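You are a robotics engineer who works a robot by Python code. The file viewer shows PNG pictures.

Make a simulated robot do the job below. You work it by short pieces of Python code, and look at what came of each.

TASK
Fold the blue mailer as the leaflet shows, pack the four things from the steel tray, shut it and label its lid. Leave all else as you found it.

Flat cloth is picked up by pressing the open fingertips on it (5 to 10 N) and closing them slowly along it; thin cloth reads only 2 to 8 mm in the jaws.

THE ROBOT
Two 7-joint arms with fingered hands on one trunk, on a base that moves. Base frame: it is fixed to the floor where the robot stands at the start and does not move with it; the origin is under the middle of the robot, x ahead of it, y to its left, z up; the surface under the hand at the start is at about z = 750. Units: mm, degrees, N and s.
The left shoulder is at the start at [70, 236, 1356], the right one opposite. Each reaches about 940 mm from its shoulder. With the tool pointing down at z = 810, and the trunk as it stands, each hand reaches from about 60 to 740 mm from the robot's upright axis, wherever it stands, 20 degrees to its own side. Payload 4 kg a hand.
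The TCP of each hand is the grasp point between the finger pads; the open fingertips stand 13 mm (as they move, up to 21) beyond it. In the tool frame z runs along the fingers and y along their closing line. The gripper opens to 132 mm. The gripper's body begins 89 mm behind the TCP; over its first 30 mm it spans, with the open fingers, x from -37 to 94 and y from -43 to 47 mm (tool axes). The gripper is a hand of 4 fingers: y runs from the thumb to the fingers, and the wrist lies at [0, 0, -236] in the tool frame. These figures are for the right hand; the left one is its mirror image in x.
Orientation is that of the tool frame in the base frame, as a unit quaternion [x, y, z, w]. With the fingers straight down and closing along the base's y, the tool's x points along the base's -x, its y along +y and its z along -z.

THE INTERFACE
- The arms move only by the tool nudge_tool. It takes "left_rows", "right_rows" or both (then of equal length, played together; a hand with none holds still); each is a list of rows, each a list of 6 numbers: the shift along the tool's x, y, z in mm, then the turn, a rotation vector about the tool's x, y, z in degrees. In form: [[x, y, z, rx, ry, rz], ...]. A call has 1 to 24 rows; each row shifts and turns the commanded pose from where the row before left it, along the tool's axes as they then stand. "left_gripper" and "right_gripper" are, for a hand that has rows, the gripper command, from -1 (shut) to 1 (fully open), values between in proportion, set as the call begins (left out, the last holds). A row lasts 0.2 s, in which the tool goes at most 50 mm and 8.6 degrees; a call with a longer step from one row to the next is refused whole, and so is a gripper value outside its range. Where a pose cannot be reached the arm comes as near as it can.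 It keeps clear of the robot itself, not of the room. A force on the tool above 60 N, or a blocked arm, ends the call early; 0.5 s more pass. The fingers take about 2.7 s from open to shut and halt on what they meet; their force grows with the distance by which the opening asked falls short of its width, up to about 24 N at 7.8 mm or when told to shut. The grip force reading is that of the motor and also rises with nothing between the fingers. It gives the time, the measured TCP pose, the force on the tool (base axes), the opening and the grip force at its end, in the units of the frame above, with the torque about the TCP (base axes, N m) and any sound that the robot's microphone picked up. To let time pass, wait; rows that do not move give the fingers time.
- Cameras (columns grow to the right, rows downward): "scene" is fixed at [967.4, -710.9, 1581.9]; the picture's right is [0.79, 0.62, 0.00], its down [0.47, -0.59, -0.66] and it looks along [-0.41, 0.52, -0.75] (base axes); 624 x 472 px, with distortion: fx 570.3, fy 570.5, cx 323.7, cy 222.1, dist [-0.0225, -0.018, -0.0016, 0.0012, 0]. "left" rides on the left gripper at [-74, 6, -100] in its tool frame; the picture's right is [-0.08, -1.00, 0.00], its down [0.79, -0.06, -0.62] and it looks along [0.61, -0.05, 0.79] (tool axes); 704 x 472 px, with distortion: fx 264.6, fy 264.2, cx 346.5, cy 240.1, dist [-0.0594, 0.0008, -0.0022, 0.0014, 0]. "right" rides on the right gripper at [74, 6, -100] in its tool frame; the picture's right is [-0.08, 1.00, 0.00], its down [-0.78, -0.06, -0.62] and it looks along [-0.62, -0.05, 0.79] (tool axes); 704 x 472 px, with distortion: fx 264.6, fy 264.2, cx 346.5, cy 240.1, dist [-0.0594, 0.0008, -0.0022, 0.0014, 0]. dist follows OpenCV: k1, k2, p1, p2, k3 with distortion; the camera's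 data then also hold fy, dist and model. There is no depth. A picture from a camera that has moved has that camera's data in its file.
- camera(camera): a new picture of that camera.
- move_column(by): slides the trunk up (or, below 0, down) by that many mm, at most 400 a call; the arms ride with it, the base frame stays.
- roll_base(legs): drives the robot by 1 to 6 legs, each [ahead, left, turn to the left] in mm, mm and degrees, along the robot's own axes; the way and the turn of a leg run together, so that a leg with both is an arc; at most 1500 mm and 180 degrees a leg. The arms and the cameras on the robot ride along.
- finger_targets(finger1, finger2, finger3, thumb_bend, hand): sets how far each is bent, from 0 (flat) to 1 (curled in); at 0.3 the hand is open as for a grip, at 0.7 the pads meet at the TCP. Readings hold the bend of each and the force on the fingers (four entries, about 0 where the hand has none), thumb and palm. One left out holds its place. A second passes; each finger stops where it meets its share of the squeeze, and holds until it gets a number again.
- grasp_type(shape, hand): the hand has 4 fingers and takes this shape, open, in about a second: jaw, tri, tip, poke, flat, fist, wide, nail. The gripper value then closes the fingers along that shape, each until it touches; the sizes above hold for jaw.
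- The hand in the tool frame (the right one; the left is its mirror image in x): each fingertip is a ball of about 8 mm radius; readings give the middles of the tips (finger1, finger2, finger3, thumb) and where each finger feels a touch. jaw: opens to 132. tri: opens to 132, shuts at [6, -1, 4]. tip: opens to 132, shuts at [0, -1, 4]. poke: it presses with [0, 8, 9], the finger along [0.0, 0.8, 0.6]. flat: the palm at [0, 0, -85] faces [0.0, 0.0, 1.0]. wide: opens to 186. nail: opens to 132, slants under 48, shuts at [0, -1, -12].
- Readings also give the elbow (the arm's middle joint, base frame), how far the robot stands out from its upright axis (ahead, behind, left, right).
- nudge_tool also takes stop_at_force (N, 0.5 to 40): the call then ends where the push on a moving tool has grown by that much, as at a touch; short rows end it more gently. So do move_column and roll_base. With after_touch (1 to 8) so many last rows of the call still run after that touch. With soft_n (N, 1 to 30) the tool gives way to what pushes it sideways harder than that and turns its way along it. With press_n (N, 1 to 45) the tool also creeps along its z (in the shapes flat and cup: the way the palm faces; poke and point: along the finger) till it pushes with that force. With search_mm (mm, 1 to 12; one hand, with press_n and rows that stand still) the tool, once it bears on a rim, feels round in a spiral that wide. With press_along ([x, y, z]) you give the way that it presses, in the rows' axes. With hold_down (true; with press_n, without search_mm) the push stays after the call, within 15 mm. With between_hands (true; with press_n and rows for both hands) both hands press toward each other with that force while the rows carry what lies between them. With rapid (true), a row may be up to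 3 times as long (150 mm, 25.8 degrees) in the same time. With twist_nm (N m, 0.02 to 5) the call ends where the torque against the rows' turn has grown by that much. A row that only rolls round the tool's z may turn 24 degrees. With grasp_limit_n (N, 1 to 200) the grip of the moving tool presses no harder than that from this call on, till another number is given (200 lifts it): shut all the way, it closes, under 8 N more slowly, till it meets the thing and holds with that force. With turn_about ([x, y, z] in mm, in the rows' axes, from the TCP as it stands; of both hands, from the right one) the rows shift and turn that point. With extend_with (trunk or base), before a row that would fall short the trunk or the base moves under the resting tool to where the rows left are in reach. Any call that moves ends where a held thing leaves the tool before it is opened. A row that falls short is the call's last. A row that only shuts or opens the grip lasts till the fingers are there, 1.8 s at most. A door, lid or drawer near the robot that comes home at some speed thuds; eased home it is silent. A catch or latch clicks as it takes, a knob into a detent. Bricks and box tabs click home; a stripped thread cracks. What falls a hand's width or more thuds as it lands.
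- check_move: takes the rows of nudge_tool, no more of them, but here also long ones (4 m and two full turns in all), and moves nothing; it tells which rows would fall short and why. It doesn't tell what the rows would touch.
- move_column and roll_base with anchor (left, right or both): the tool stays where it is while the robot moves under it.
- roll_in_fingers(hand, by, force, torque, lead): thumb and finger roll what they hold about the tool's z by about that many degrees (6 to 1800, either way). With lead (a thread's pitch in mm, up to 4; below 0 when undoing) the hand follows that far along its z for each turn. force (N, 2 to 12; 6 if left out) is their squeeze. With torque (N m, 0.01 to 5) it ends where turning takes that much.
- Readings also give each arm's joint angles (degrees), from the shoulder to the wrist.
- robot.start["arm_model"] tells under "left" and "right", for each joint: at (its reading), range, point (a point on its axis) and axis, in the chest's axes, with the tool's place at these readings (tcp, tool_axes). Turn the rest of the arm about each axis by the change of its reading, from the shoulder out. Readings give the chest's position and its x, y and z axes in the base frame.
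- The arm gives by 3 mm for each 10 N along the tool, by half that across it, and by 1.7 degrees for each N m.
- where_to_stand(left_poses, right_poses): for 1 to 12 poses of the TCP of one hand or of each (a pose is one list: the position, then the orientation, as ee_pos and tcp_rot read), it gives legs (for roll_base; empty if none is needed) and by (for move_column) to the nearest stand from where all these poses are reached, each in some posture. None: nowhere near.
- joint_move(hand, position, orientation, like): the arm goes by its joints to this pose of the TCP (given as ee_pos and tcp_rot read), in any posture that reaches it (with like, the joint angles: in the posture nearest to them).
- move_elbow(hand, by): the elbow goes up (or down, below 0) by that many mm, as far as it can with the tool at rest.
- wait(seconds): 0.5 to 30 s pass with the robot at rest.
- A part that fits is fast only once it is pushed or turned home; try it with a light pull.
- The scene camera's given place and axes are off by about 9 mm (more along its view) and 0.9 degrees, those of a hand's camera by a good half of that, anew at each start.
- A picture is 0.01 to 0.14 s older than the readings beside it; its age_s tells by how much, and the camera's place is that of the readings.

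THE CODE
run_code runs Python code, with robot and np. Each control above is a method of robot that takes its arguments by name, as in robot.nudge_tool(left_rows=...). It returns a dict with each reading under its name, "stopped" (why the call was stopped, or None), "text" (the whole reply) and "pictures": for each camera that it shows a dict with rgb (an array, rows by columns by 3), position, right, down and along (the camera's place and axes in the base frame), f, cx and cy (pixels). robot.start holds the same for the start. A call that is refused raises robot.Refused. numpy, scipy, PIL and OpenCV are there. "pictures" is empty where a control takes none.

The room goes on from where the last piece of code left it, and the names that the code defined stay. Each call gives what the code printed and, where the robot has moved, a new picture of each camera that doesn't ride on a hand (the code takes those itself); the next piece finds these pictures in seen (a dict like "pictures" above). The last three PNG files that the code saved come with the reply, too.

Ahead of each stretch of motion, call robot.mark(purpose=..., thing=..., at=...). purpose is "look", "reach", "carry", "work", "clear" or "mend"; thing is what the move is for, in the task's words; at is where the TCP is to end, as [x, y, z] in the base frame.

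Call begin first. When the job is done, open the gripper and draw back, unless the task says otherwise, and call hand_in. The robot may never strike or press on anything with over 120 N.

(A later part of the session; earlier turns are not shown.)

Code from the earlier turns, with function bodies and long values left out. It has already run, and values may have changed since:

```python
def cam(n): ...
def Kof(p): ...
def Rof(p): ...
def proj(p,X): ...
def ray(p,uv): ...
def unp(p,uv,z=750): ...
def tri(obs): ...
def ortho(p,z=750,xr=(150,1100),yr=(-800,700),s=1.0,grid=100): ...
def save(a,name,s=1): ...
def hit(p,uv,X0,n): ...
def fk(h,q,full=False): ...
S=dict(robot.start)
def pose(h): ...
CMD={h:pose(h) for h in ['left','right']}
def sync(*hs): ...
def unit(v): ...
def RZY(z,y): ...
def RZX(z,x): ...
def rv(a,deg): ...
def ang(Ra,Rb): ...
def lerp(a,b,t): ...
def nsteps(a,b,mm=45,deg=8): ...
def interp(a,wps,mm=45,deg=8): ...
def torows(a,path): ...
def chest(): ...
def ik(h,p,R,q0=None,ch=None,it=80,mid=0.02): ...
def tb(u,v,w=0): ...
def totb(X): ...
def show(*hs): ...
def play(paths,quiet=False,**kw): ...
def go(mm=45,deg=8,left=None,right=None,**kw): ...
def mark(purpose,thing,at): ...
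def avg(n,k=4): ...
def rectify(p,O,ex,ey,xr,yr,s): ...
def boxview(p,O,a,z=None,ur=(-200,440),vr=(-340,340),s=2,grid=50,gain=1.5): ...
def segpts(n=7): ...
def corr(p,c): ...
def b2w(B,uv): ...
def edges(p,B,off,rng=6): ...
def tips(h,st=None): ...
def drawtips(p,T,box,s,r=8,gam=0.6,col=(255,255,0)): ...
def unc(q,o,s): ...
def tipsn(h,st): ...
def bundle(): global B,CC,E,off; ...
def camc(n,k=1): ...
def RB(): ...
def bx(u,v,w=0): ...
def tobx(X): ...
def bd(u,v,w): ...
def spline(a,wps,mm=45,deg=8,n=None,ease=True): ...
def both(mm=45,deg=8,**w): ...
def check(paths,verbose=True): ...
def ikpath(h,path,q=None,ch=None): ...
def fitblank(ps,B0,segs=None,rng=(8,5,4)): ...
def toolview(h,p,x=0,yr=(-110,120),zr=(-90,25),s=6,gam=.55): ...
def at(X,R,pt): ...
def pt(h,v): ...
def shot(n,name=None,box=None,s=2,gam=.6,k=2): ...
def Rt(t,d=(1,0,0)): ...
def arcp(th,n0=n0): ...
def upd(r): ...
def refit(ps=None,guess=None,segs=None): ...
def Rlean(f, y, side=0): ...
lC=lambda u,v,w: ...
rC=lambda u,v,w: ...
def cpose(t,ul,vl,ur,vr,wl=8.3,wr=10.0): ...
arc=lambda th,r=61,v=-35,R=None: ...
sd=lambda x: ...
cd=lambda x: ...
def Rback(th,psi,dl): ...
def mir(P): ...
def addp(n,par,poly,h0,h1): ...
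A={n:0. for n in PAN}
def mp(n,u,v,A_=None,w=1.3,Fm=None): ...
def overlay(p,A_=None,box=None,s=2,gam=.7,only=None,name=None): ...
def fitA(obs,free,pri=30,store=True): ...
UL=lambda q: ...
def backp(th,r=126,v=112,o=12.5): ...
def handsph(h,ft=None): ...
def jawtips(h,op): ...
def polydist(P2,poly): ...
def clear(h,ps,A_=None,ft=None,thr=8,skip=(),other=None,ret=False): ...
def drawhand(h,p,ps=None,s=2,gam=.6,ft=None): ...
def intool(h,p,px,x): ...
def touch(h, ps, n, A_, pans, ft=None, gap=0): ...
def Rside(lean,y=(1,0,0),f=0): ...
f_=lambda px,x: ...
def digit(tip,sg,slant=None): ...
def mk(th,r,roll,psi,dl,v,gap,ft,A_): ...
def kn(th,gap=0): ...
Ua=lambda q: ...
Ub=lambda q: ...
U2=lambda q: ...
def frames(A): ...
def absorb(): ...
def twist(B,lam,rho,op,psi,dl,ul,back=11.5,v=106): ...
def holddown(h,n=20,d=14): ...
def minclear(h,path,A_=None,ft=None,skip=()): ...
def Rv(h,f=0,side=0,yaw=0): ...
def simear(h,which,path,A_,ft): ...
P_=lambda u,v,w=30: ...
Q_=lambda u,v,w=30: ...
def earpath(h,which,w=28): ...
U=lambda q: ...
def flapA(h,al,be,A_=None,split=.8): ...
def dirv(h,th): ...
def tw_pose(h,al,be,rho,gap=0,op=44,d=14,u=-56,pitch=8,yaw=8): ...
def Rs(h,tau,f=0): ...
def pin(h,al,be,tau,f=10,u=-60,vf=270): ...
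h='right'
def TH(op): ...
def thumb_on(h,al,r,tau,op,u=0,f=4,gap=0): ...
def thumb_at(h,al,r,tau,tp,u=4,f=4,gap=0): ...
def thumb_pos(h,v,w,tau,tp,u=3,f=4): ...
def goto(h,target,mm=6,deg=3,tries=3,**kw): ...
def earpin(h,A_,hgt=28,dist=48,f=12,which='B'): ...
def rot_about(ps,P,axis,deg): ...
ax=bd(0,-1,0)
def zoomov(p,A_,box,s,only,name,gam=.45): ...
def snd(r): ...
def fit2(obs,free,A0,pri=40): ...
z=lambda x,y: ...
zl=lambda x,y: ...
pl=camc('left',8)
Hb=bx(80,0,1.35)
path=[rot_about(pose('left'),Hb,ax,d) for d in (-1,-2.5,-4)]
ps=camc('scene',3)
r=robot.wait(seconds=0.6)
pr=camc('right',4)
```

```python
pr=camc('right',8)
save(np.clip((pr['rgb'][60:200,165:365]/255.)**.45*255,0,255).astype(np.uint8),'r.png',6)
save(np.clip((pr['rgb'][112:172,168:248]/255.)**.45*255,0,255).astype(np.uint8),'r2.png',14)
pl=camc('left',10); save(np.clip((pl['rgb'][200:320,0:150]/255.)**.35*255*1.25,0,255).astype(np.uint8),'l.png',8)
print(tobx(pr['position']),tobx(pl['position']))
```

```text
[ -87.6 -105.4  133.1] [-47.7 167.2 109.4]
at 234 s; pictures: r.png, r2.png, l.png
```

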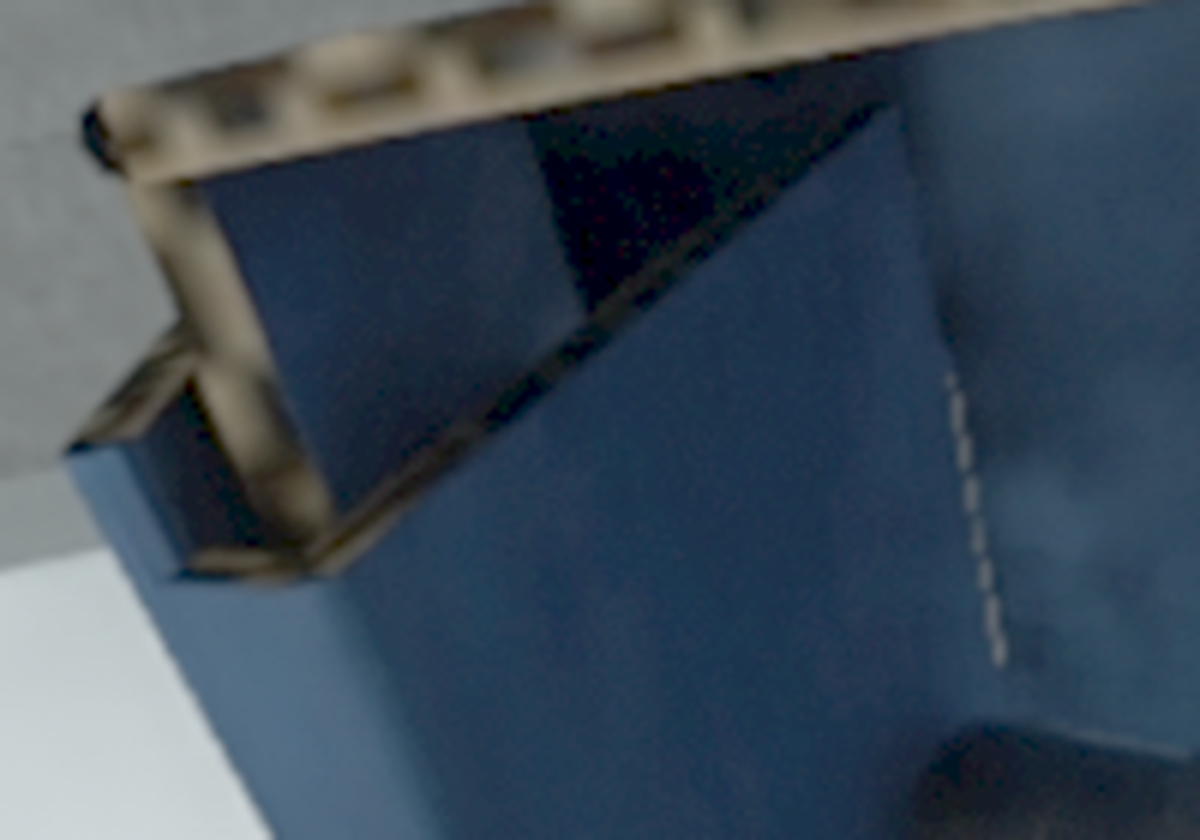

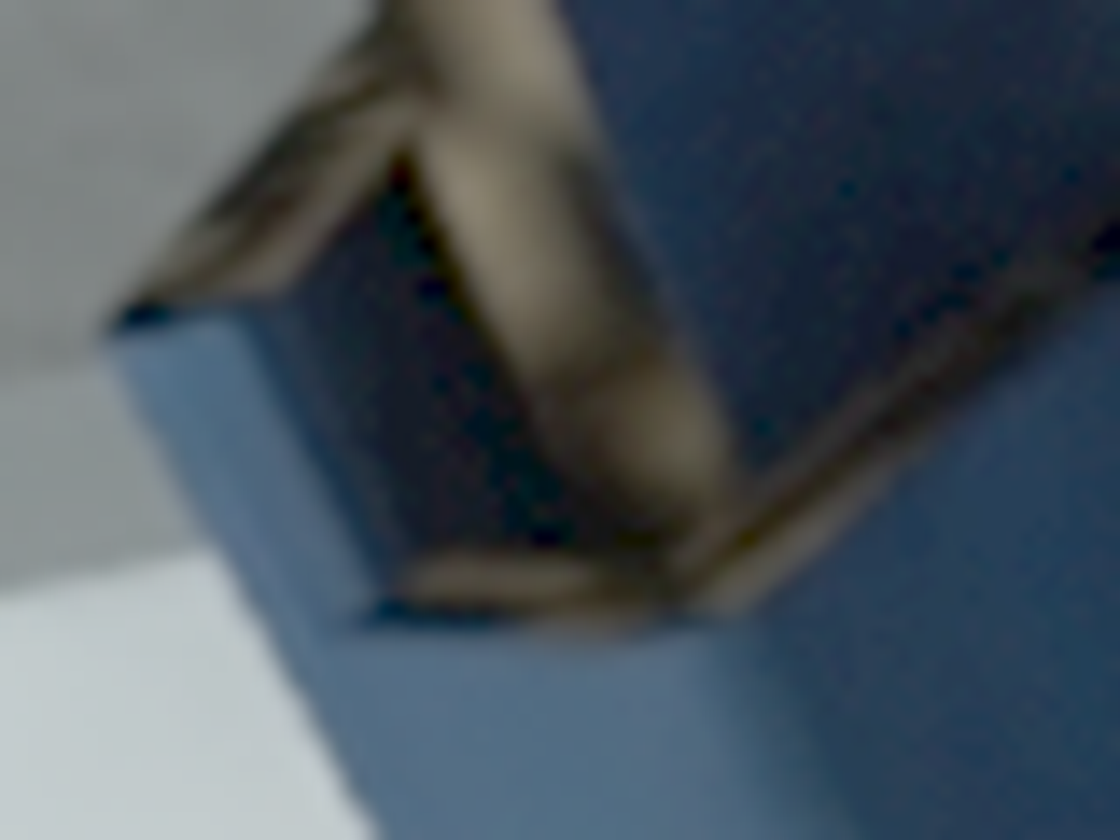

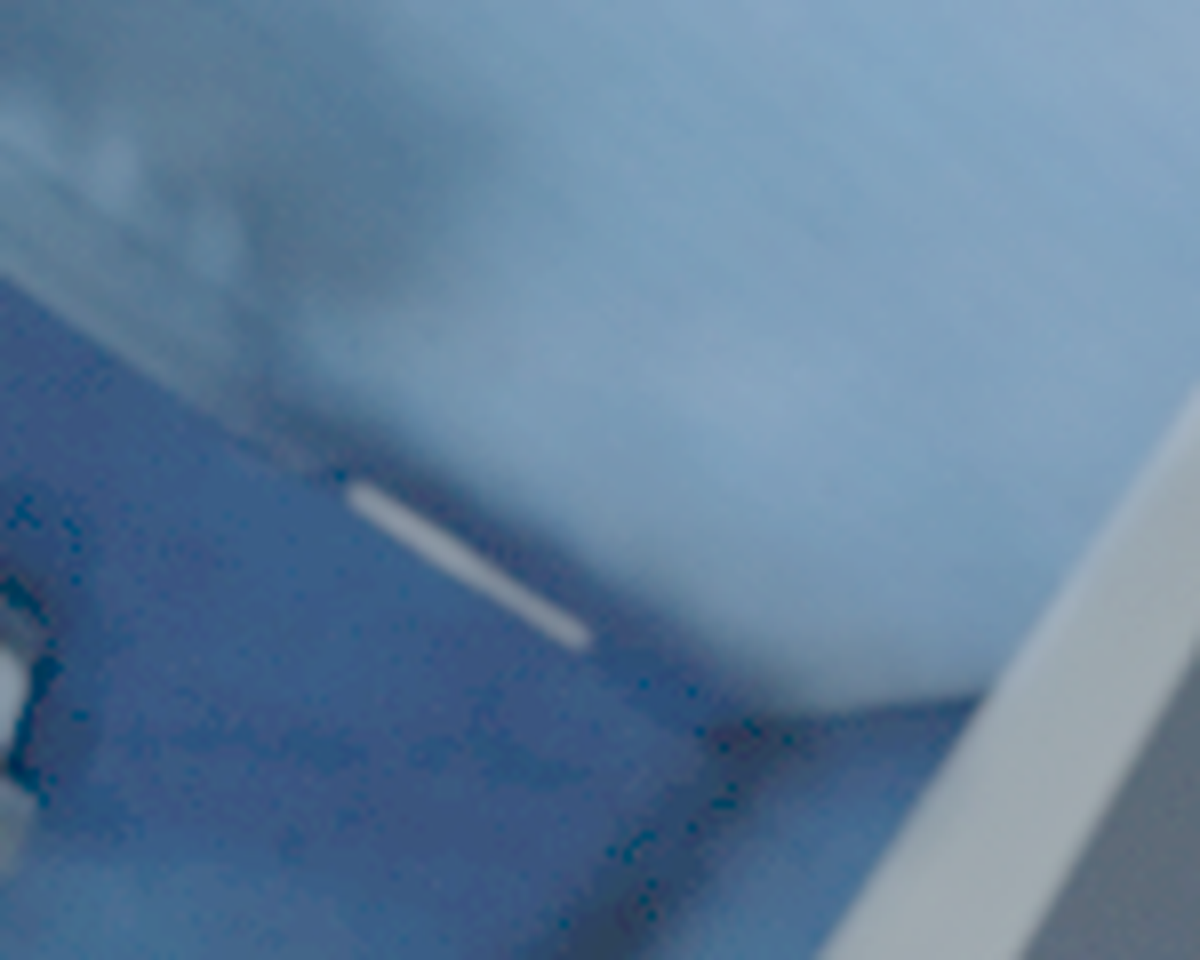

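```python
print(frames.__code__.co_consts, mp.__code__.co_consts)
z=lambda x,y:(165+x/6-.5,60+y/6-.5)
obs=[(pr,'oR',-80,-204.7,1.35,z(65,457)),(pr,'iR',-73.2,-287.2,1.35,z(900,103),.5),
 (pr,'F',-155.6,-123.2,4.0,z(135,185),.5),(pr,'base',77.7,123.2,2.7,(941/1.6,369/1.6)),
 (pr,'base',-27,122.5,2.7,(1046/1.6,178/1.6)),(pr,'base',-57,122.5,2.7,(1085/1.6,97/1.6)),
 (pr,'oR',80,-204.7,1.35,(521/1.6,636/1.6)),(pr,'B',158,-115,4.0,(554/1.6,631/1.6),.5)]
A3=fit2(obs,['du','dv','dyaw','F','oR','iR','B'],dict(A,sR=72,iR=93,oR=90,B=89.5))
overlay(pr,A3,None,1.6,name='o.png',only=['base','oR','iR','F','B'],gam=.5)
ps=camc('scene',3); overlay(ps,A3,(250,0,520,200),4,name='o2.png',only=['oR','lid','tuck','B','iL','oL'])
```

```text
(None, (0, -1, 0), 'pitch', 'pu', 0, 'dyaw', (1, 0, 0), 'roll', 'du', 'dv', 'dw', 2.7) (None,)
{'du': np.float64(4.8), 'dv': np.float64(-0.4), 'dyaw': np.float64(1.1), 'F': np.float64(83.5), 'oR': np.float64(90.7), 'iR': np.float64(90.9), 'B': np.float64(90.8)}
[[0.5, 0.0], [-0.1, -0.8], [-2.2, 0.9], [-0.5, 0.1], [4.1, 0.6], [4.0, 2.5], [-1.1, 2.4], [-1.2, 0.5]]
at 234 s; pictures: o.png, o2.png
```

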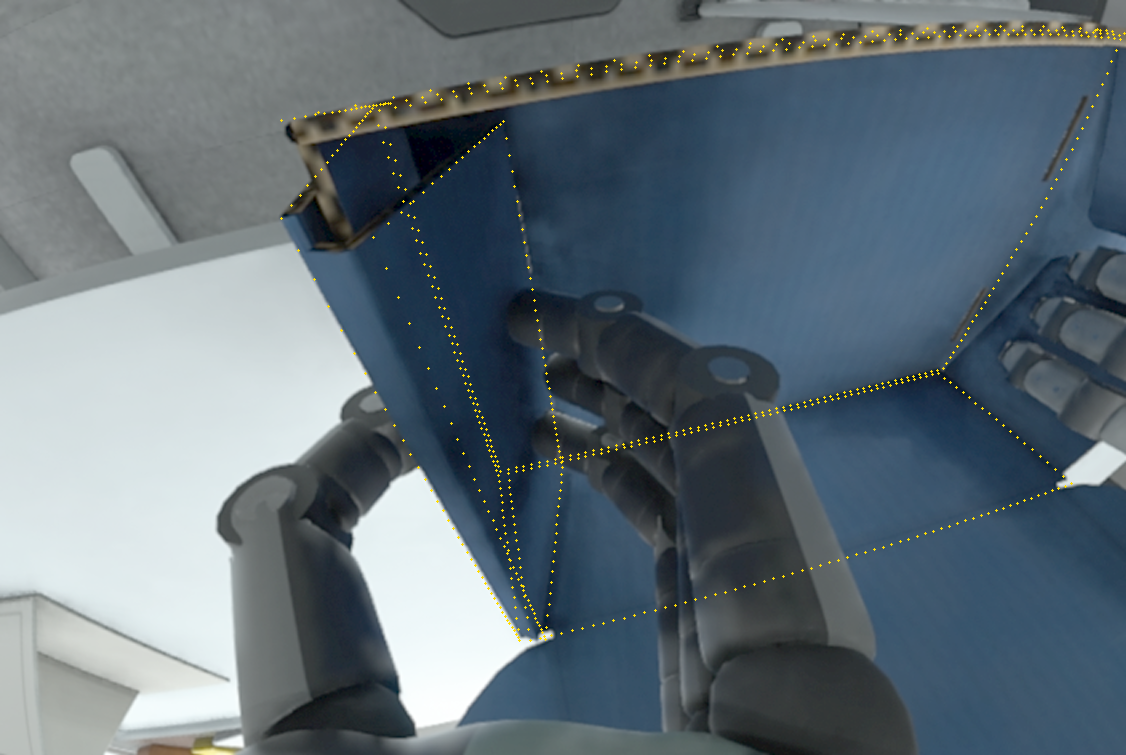

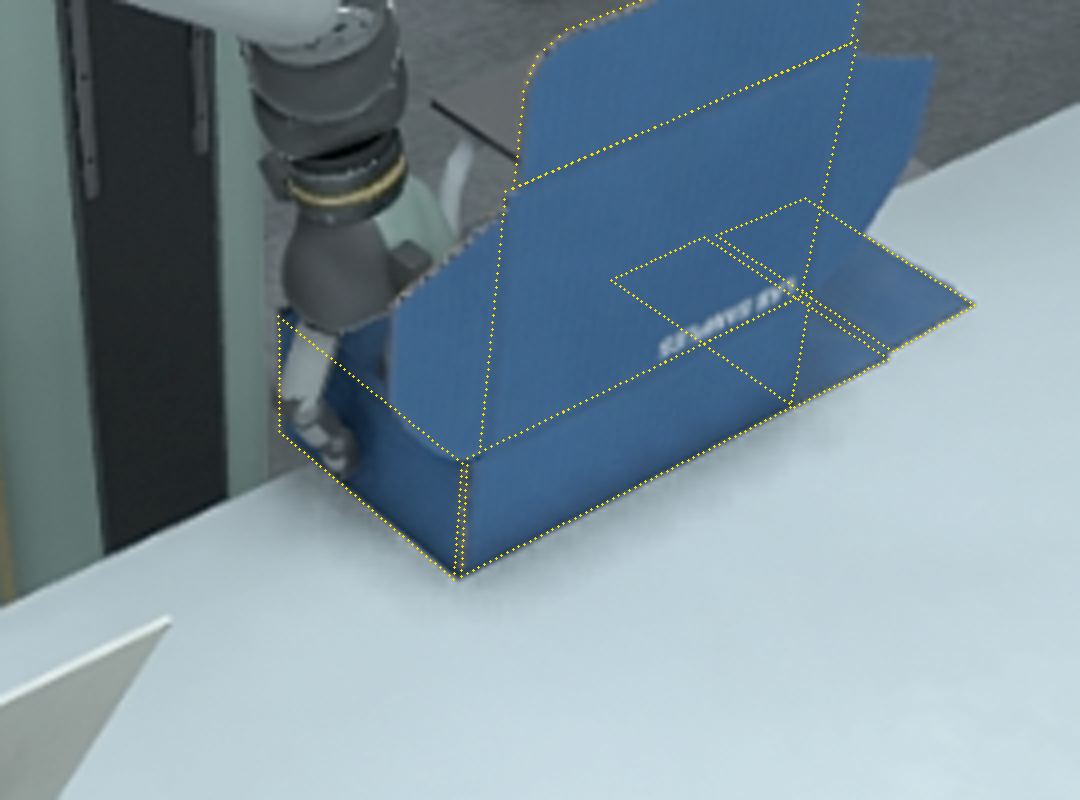

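```python
A.update(A3); absorb()
sync('left','right')
def goto2(T,n=5,tries=3,**kw):
    for k in range(tries):
        m=max(2,n-2*k)
        r=play({hh:[lerp(CMD[hh],T[hh],(i+1)/m) for i in range(m)] for hh in T},**kw); snd(r)
        if not (r['stopped'] and 'left the tool' in r['stopped']): break
        sync(*T)
    return r
opn=38
TL=rot_about(CMD['left'],bx(79,0,1.35),ax,-2.5)
T1=thumb_pos(h,137.5,30,4,TH(opn),u=-3,f=3); T2=thumb_pos(h,137.5,18,-1,TH(opn),u=0,f=2)
print(tobx(CMD[h][0]),tobx(T1[0]),tobx(T2[0]))
mark('mend','right inner wall of the blue mailer',T2[0])
r=goto2({'left':lerp(CMD['left'],TL,.5),'right':T1},n=4,right_gripper=opn/66-1)
show('right'); print([tobx(t).round(1) for t in tips('right')],S['right_bend'])
r=goto2({'left':TL,'right':T2},n=3)
show('left','right'); print([tobx(t).round(1) for t in tips('right')],S['right_bend'])
pr=camc('right',4); overlay(pr,A,None,1.6,name='o.png',only=['base','oR','F','B'],gam=.5)
```

```text
box [ 50.5 238.4   0.2] -14.619044764633617
[ -7.4 -97.5  42. ] [  -3.2 -108.8   36. ] [  -0.1 -108.4   21.5]
>> ["left joints allow a turn about the tool's z of: [230.0, -150.0]", "right joints allow a turn about the tool's z of: [110.0, -260.0]", 'stops so far: 2, the hardest at 61 N']
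[]
right tb [ 47.3 131.6  37.5] dcmd [0.4 2.1 1.3] 0.5 F [-0.4  5.2  3.5] w 36.0 ff [3.2, 0.0, 2.3, 0.0, 0.0, 0.0] q [  67.   30. -115.  112.  -56.  -34.   76.]
stopped None t 235.7
[array([ -25.4, -102.3,   34.4]), array([ -2.2, -96.6,  33.7]), array([  20.2, -101. ,   37.2]), array([  -3.7, -147.8,   31.3])] [0.72, 0.69, 0.72, 0.51]
>> ["left joints allow a turn about the tool's z of: [230.0, -140.0]", "right joints allow a turn about the tool's z of: [100.0, -260.0]", 'stops so far: 2, the hardest at 61 N']
[]
left tb [ 81.1 378.   34. ] dcmd [ 1.   0.4 -0.5] 0.1 F [-1.  -3.7  0.7] w 1.9 ff [3.9, 8.2, 9.7, 0.0, 18.4, 0.1] q [ 51.  42. -93. 110. -61. -40.  37.]
right tb [ 49.6 129.8  23.1] dcmd [-0.5 -0.2  1.4] 0.3 F [0.6 3.6 4.3] w 29.4 ff [2.7, 0.0, 3.1, 0.0, 1.6, 0.0] q [  66.   25. -115.  107.  -62.  -33.   79.]
stopped None t 236.8
[array([ -24.6, -106.3,   22.1]), array([  0. , -97.7,  19.1]), array([  22.4, -104.3,   22.6]), array([  -0.7, -142.4,   20.4])] [0.74, 0.69, 0.73, 0.55]
at 238 s; pictures: scene, o.png
```

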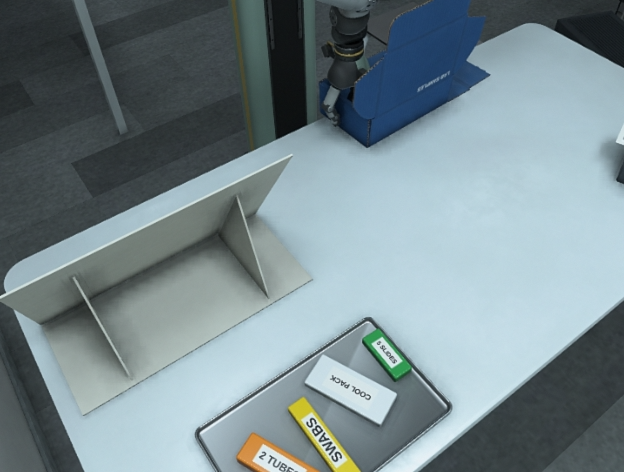

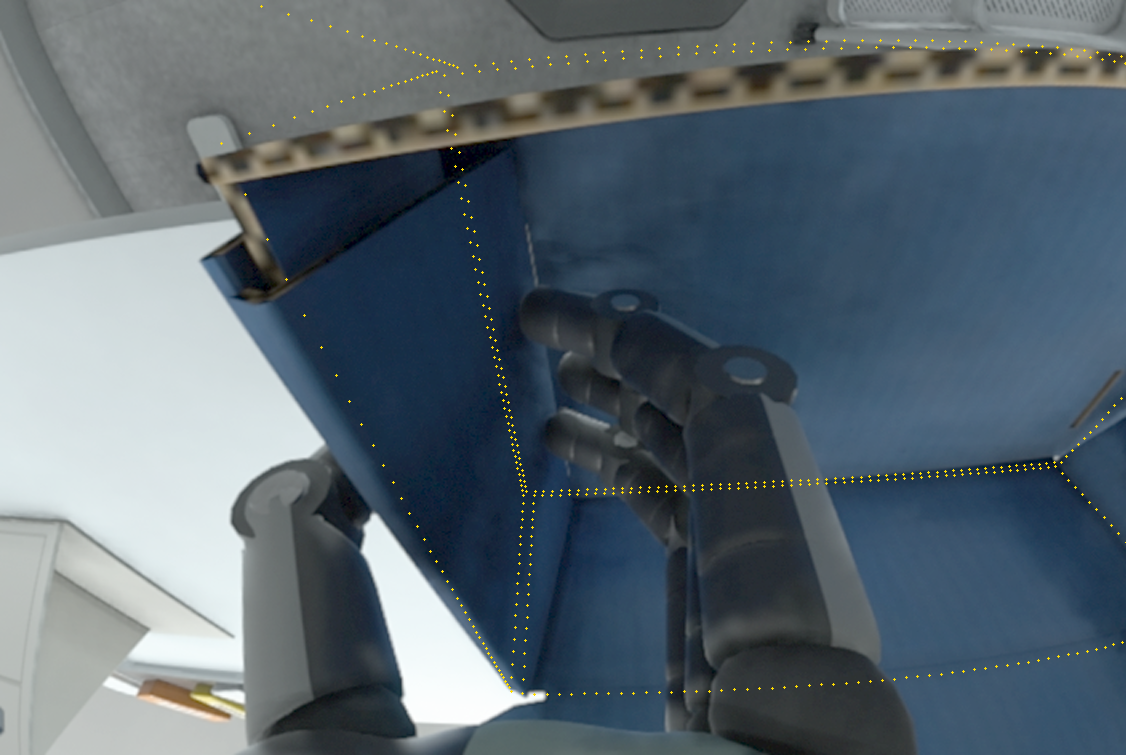

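```python
sync('right')
p=(CMD[h][0]+bd(3,0,0),CMD[h][1])
mark('work','right inner wall of the blue mailer',p[0])
r=play({h:[p]*6},right_gripper=-1); snd(r)
show('left','right'); print([tobx(t).round(1) for t in tips('right')],S['right_bend'],S['right_fingertips'])
pr=camc('right',4); overlay(pr,A,None,1.6,name='o.png',only=['base'],gam=.5)
pl=camc('left',8); save(np.clip((pl['rgb'][180:330,0:180]/255.)**.35*255*1.25,0,255).astype(np.uint8),'l.png',6)
```

```text
>> ["right joints allow a turn about the tool's z of: [100.0, -260.0]", 'stops so far: 2, the hardest at 61 N']
[]
left tb [ 81.6 379.   34.7] dcmd [1.5 1.4 0.2] 0.3 F [-0.4  0.5  0.8] w 1.5 ff [6.9, 7.4, 5.7, 0.0, 21.1, 0.0] q [ 51.  42. -93. 110. -61. -40.  38.]
right tb [ 54.6 128.7  20.3] dcmd [ 2.  -1.1 -2.8] 0.2 F [-0.4 -0.3 -0.2] w 12.4 ff [4.7, 5.4, 5.4, 0.1, 16.6, 0.1] q [  66.   25. -115.  106.  -61.  -33.   78.]
stopped None t 239.8
[array([ -18.1, -108.7,   17. ]), array([   4.5, -108.3,   15.8]), array([  28. , -106.2,   17.1]), array([   5.2, -129.4,   19.5])] [0.73, 0.73, 0.72, 0.61] [[22.6, 1.0, 2.3], [0.1, 1.4, 4.3], [-23.4, 3.5, 3.8], [-0.7, -19.7, 0.9]]
at 240 s; pictures: scene, o.png, l.png
```

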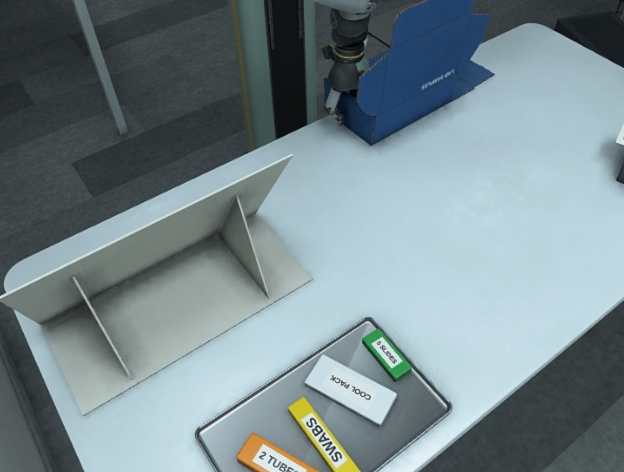

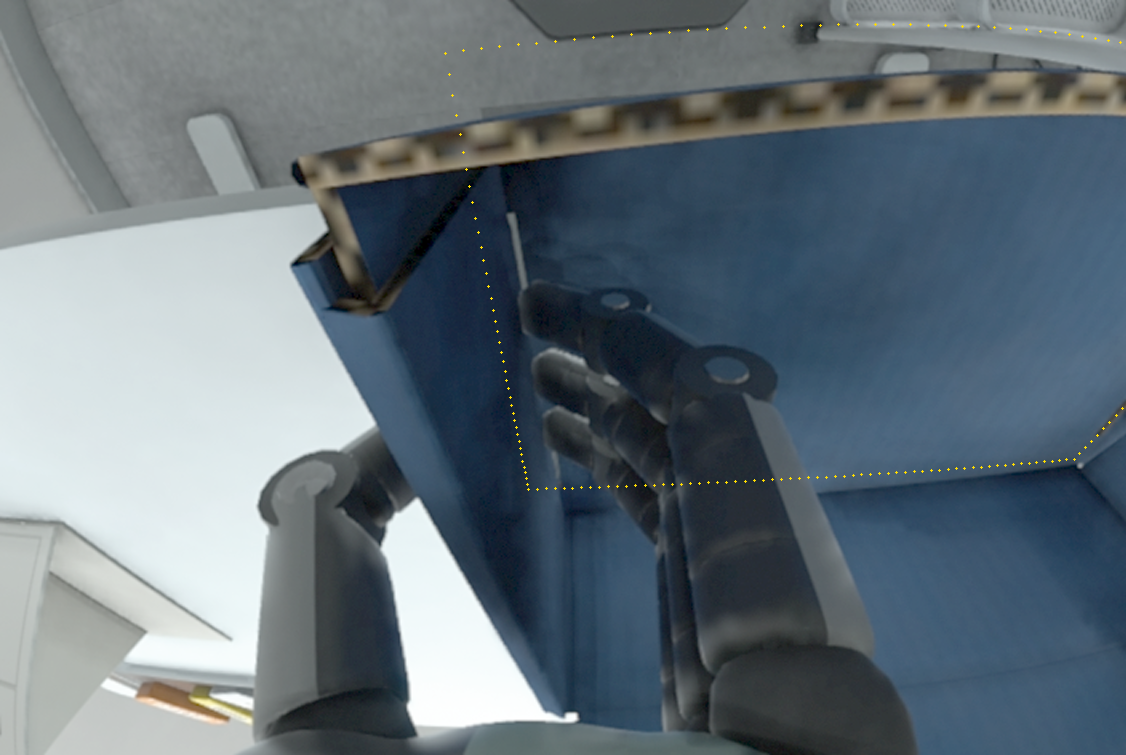

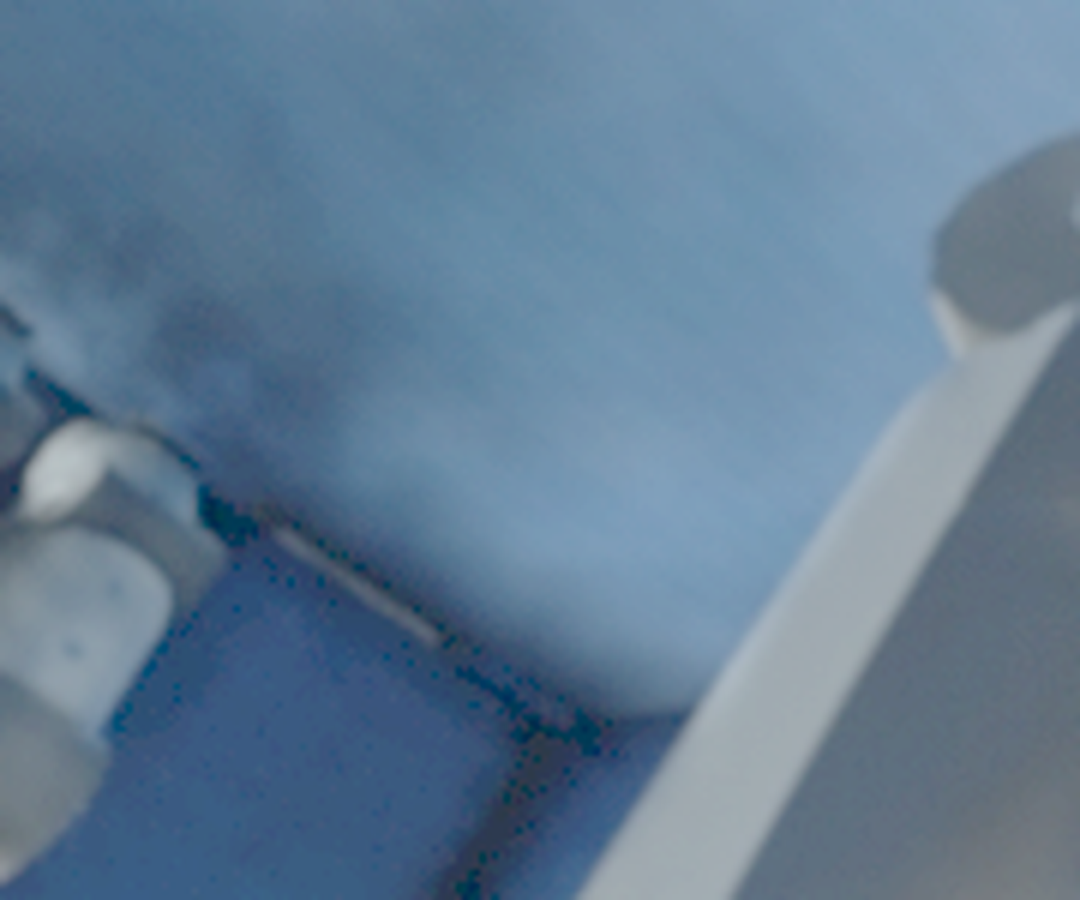

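```python
sync('right'); Pth=pt(h,S['right_fingertips'][3])
p=rot_about(CMD[h],Pth,bd(1,0,0),-3); p=(p[0]+bd(0,0,-8),p[1])
mark('work','right inner wall of the blue mailer',p[0])
r=play({h:interp(CMD[h],[p],mm=2)+[p]},stop_at_force=22); snd(r); print(r['text'][-400:])
show('left','right'); print([tobx(t).round(1) for t in tips('right')],S['right_bend'],S['right_fingertips'])
pr=camc('right',4); overlay(pr,A,None,1.6,name='o.png',only=['base'],gam=.5)
pl=camc('left',8); save(np.clip((pl['rgb'][180:330,0:180]/255.)**.35*255*1.25,0,255).astype(np.uint8),'l.png',6)
```

```text
>> ["right joints allow a turn about the tool's z of: [100.0, -270.0]", 'stops so far: 2, the hardest at 61 N']
[]
.6]
right_elbow: [321.8, -120.6, 1203.9]
right joints allow a turn about the tool's z of: [100.0, -270.0]
trunk travel left (down, up): [-833.0, 107.0]
robot x, y, heading: [48.8, 299.1, -14.5]
stands out: [452.0, 288.0, 511.0, 409.0]
chest position: [53.0, 297.5, 1352.7]
chest axes: [[0.9691, -0.2466, -0.0023], [0.2466, 0.9691, -0.0007], [0.0024, 0.0001, 1.0]]
stops so far: 2, the hardest at 61 N
left tb [ 80.5 379.3  34.7] dcmd [0.4 1.6 0.2] 0.3 F [1.  0.2 0. ] w 1.5 ff [7.0, 7.6, 5.2, 0.1, 20.7, 0.1] q [ 51.  42. -93. 110. -61. -40.  38.]
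right tb [ 52.6 130.3  16.3] dcmd [-2.   1.6  5. ] 0.2 F [-2.2 -1.5 12.5] w 10.2 ff [7.5, 6.0, 8.5, 0.0, 22.5, 0.0] q [  66.   22. -115.  103.  -65.  -32.   82.]
stopped None t 241.4
[array([ -20.3, -107.6,   12. ]), array([   2.3, -108. ,   12.1]), array([  25.3, -106.4,   13.1]), array([   2.8, -129.5,   15.8])] [0.73, 0.73, 0.73, 0.62] [[22.9, 0.8, 3.3], [0.3, 0.4, 4.0], [-22.7, 1.9, 3.6], [-0.3, -21.3, 1.8]]
at 241 s; pictures: scene, o.png, l.png
```

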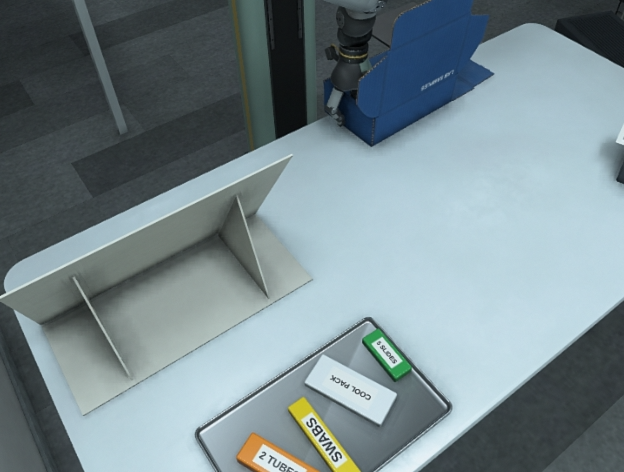

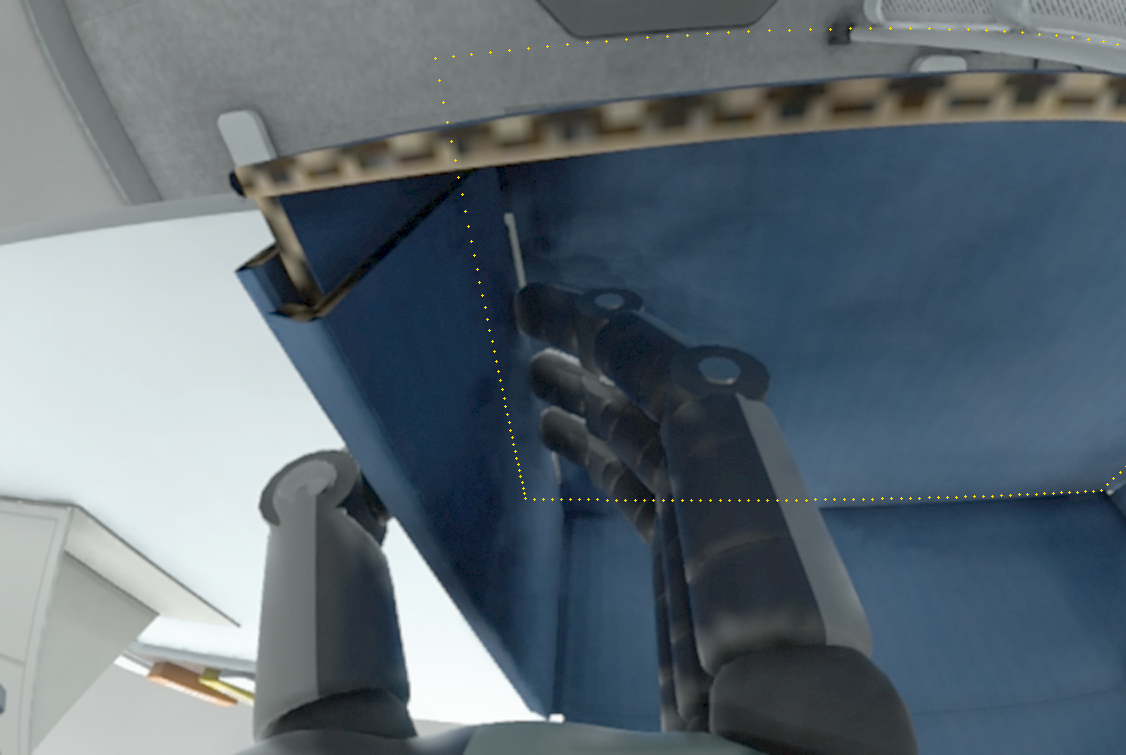

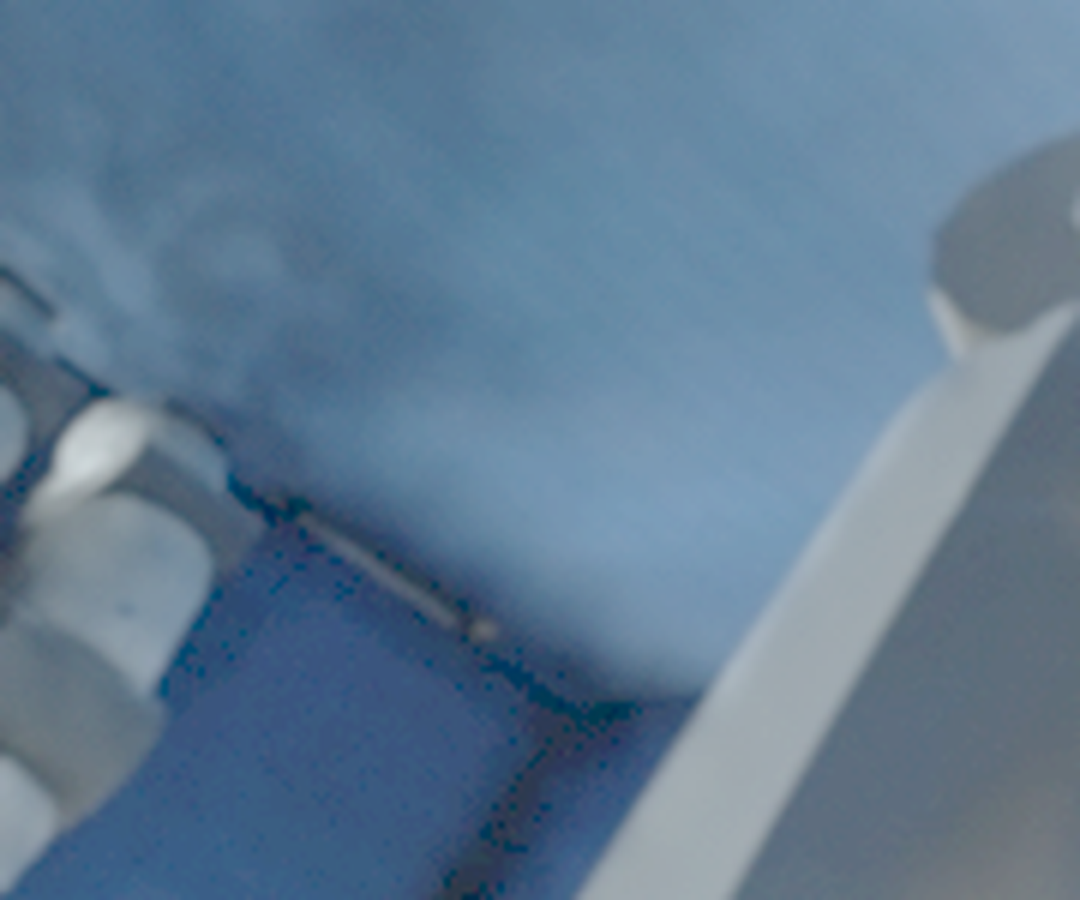

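```python
pr=camc('right',8)
save(np.clip((pr['rgb'][140:215,138:238]/255.)**.45*255,0,255).astype(np.uint8),'r2.png',11)
save(np.clip((pr['rgb'][90:320,280:400]/255.)**.4*255*1.2,0,255).astype(np.uint8),'r.png',4.5)
pl=camc('left',16); save(np.clip((pl['rgb'][250:315,30:120]/255.)**.35*255*1.4,0,255).astype(np.uint8),'l.png',13)
print(tobx(pr['position']),tobx(pl['position']))
for w in (0,1,2,3,4):
    X=hit(pr,(138+150/11,140+440/11),bx(0,0,79+w),np.array([0,0,1.])); print(w,tobx(X).round(1))
```

```text
[-79.9 -93.4 109.9] [-44.3 168.5 114.9]
0 [ -65.3 -124.5   79. ]
1 [ -65.8 -123.4   80. ]
2 [ -66.2 -122.4   81. ]
3 [ -66.7 -121.4   82. ]
4 [ -67.2 -120.4   83. ]
at 241 s; pictures: r2.png, r.png, l.png
```

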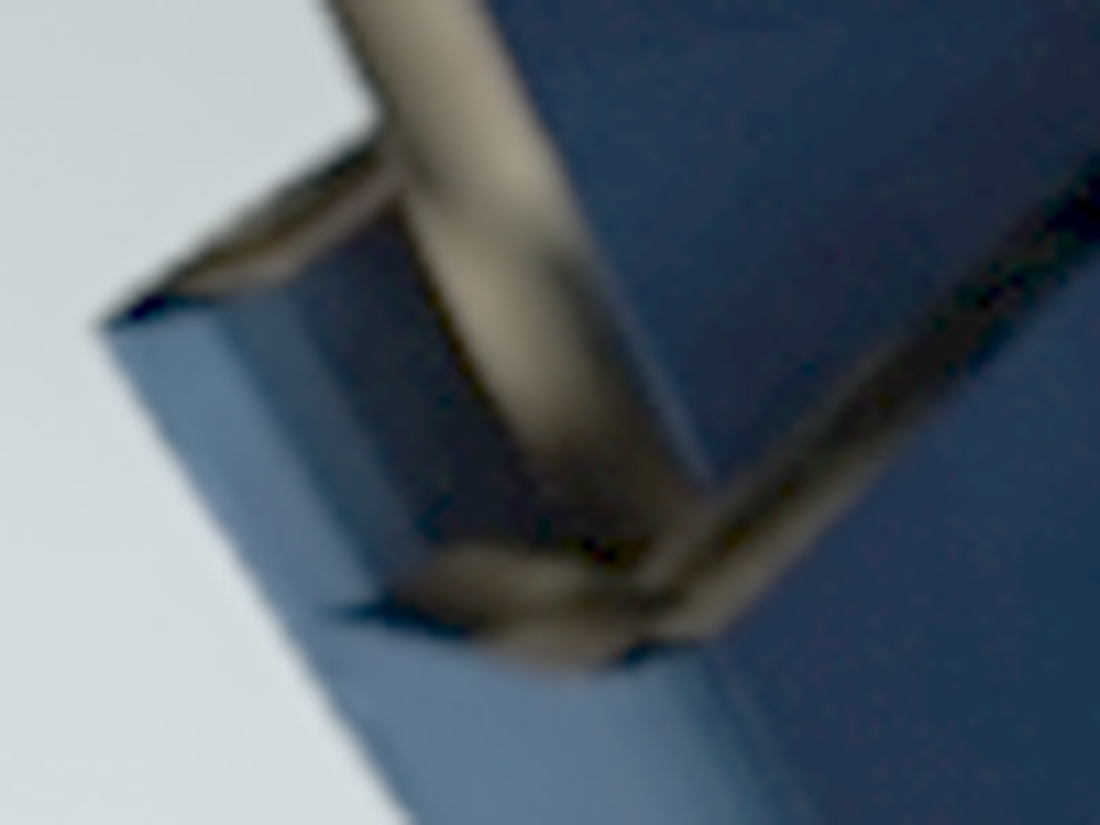

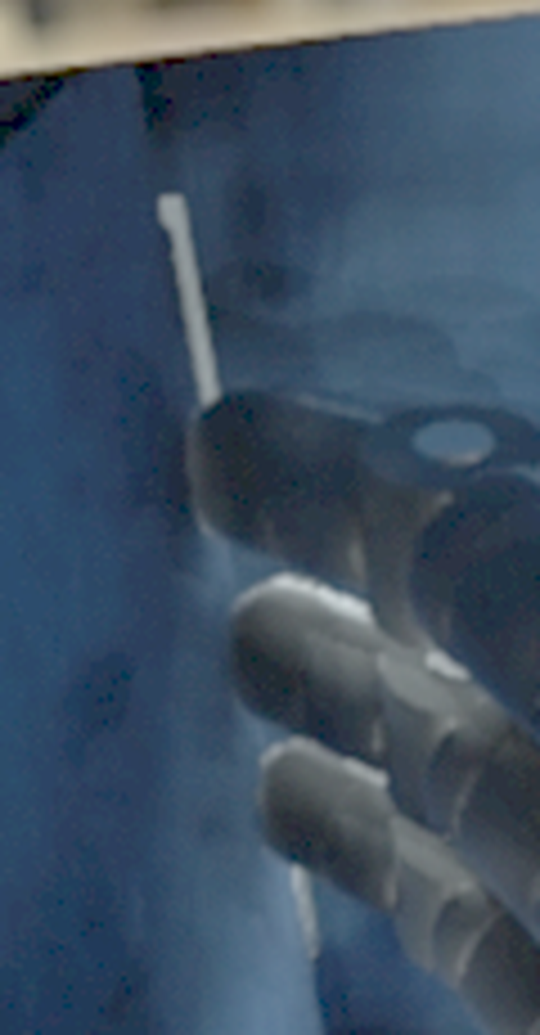

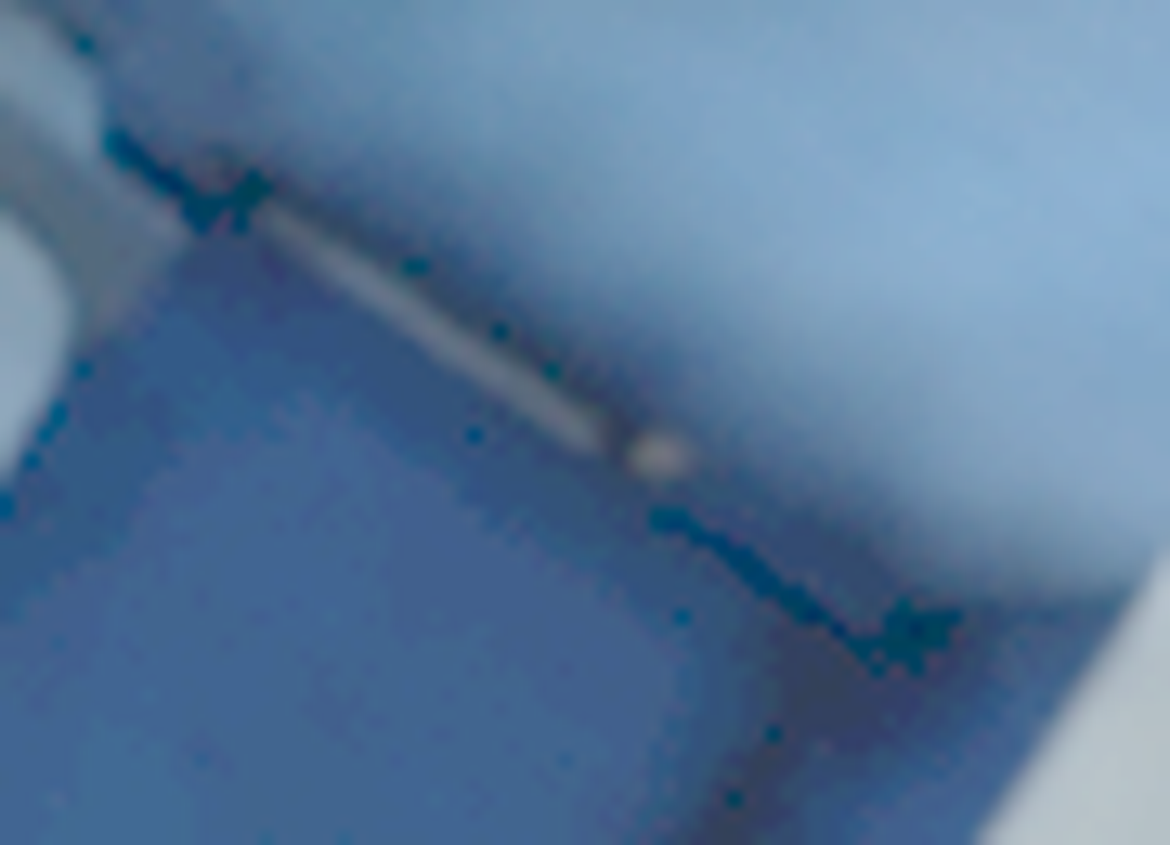

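```python
ft=np.array(S['right_fingertips'])
print(np.array(digit(ft[1],1)).round(1)); print(np.array(digit(ft[3],-1)).round(1))
sp,nm=handsph('right',ft)
def prof(tau,wth=13):
    # hand in the (inward, up) plane; thumb centre at (-6.5,wth) from the outer face
    y=np.array([cd(tau),sd(tau)]); z=np.array([sd(tau),-cd(tau)])
    D=22.3/cd(tau); f2=ft.copy(); f2[:3,1]=ft[3,1]+D
    sp,nm=handsph('right',f2)
    o=np.array([-6.3,wth])-ft[3,1]*y-ft[3,2]*z
    C=o+sp[:,1:2]*y+sp[:,2:3]*z
    out=[]
    for P in [(8.2,82.5),(1.35,79.35)]:
        d=np.linalg.norm(C-np.array(P),axis=1)-sp[:,3]-1.35; d[np.abs(sp[:,0])>45]=99; i=d.argmin(); n=(np.array(P)-C[i]); n/=np.linalg.norm(n)
        out.append((nm[i],round(d[i],1),n.round(2).tolist()))
    return out,(o+f2[1,1]*y+f2[1,2]*z).round(1)
for tau in (-45,-40,-35,-30,-25,20,25,30,35,40,45,50): print(tau,prof(tau,13 if tau>0 else 11-22.3*np.tan(np.radians(tau))))
toolview('right') if False else None
```

```text
[[  0.3  23.  -96. ]
 [  0.3  33.9 -42.1]
 [  0.3  17.1 -11.1]
 [  0.3   0.4   4. ]]
[[ -0.3 -24.  -92. ]
 [ -0.3 -53.1 -44.1]
 [ -0.3 -35.3 -15.2]
 [ -0.3 -21.3   1.8]]
-45 ([('thM', np.float64(-6.0), [0.61, -0.79]), ('thM', np.float64(-10.7), [0.12, 0.99])], array([14.4,  9.4]))
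-40 ([('thP', np.float64(-7.0), [-0.2, -0.98]), ('thM', np.float64(-6.9), [0.38, -0.92])], array([14.6,  9.3]))
-35 ([('thP', np.float64(-7.6), [0.66, -0.75]), ('thP', np.float64(-5.4), [-0.36, -0.93])], array([14.7,  9.2]))
-30 ([('thP', np.float64(-5.9), [-0.08, -1.0]), ('thP', np.float64(-7.5), [0.39, -0.92])], array([14.9,  9.1]))
-25 ([('thP', np.float64(-5.5), [0.63, -0.77]), ('thP', np.float64(-5.1), [0.92, -0.4])], array([15.1,  9. ]))
20 ([('f2P', np.float64(2.8), [-0.76, -0.65]), ('f2P', np.float64(10.2), [-0.82, -0.58])], array([16.8, 19. ]))
25 ([('f2P', np.float64(0.1), [-0.96, -0.28]), ('f2P', np.float64(6.8), [-0.61, -0.79])], array([16.9, 21.4]))
30 ([('f2P', np.float64(-3.9), [-0.7, -0.72]), ('f2P', np.float64(3.4), [-0.81, -0.58])], array([17.1, 24. ]))
35 ([('f2P', np.float64(-4.1), [0.05, -1.0]), ('f2P', np.float64(0.8), [-0.5, -0.86])], array([17.3, 26.8]))
40 ([('f2M', np.float64(-7.3), [-0.57, -0.82]), ('f2M', np.float64(-0.2), [-0.81, -0.59])], array([17.4, 30. ]))
45 ([('f1M', np.float64(-7.5), [-0.35, 0.94]), ('f2M', np.float64(-3.1), [-0.99, 0.15])], array([17.6, 33.7]))
50 ([('f1M', np.float64(-7.8), [1.0, 0.08]), ('f2M', np.float64(-7.4), [-0.84, -0.55])], array([17.7, 38.2]))
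at 241 s; pictures: none, as the robot has not moved
```

```python
CMD[h]=(CMD[h][0],CMD[h][1])
cur=pose(h); tp=S['right_fingertips'][3]; Pth=pt(h,tp)
yv=tobx(cur[0]+cur[1][:,1])-tobx(cur[0]); tau0=np.degrees(np.arctan2(yv[2],yv[1])); print(tau0)
axb=unit(np.cross(np.cross(cur[1][:,1],[0,0,1.]),[0,0,1.])); axu=unit(np.cross(cur[1][:,1],[0,0,1.]))
if axu@bd(1,0,0)<0: axu=-axu
path=[]
for t,dz in [(0,0),(5,0),(10,0),(15,0.5),(20,1.5),(24,3.5),(28,6)]:
    p=rot_about(cur,Pth,axu,t-tau0); path.append((p[0]+np.array([0,0,dz]),p[1]))
r=check({h:path})
r=play({h:path},stop_at_force=20); snd(r)
show('left','right'); print([tobx(t).round(1) for t in tips('right')],S['right_bend'],S['right_fingertips'],S['right_touch'])
pr=camc('right',4); save(np.clip((pr['rgb']/255.)**.5*255,0,255).astype(np.uint8),'r.png',1.6)
```

```text
-4.031534620933483
7 rows: every row is in reach
right fingertips at the last pose, as now bent (base frame): [[335.0, 116.0, 780.0], [358.0, 110.0, 781.0], [380.0, 105.0, 782.0], [352.0, 91.0, 772.0]]
>> ["right joints allow a turn about the tool's z of: [140.0, -220.0]", 'stops so far: 2, the hardest at 61 N']
[]
left tb [ 81.5 379.2  35.7] dcmd [1.4 1.6 1.2] 0.2 F [-0.7  1.2  2.5] w 2.1 ff [7.2, 7.9, 5.3, 0.1, 21.0, 0.1] q [ 52.  42. -93. 110. -61. -40.  38.]
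right tb [ 50.2 126.1  32.2] dcmd [-2.4 -0.7 -1.4] 1.1 F [-0.9 -0.2 -3.8] w 10.9 ff [8.0, 8.7, 9.9, 0.0, 27.7, 0.0] q [  61.   49. -115.  112.  -26.  -17.   45.]
stopped None t 243.3
[array([ -22.7, -109.6,   28.8]), array([  -0. , -108.8,   29.4]), array([  22.9, -107.2,   29.3]), array([   0.3, -130.4,   20.8])] [0.73, 0.72, 0.72, 0.61] [[22.9, 0.8, 3.3], [0.2, 1.9, 3.9], [-22.7, 3.3, 5.4], [-0.3, -21.3, 1.8]] [[22.4, -5.1, 0.5], [0.0, -3.6, 2.0], [-23.1, -1.3, 2.0], [-0.3, -14.4, 4.4]]
at 243 s; pictures: scene, r.png
```

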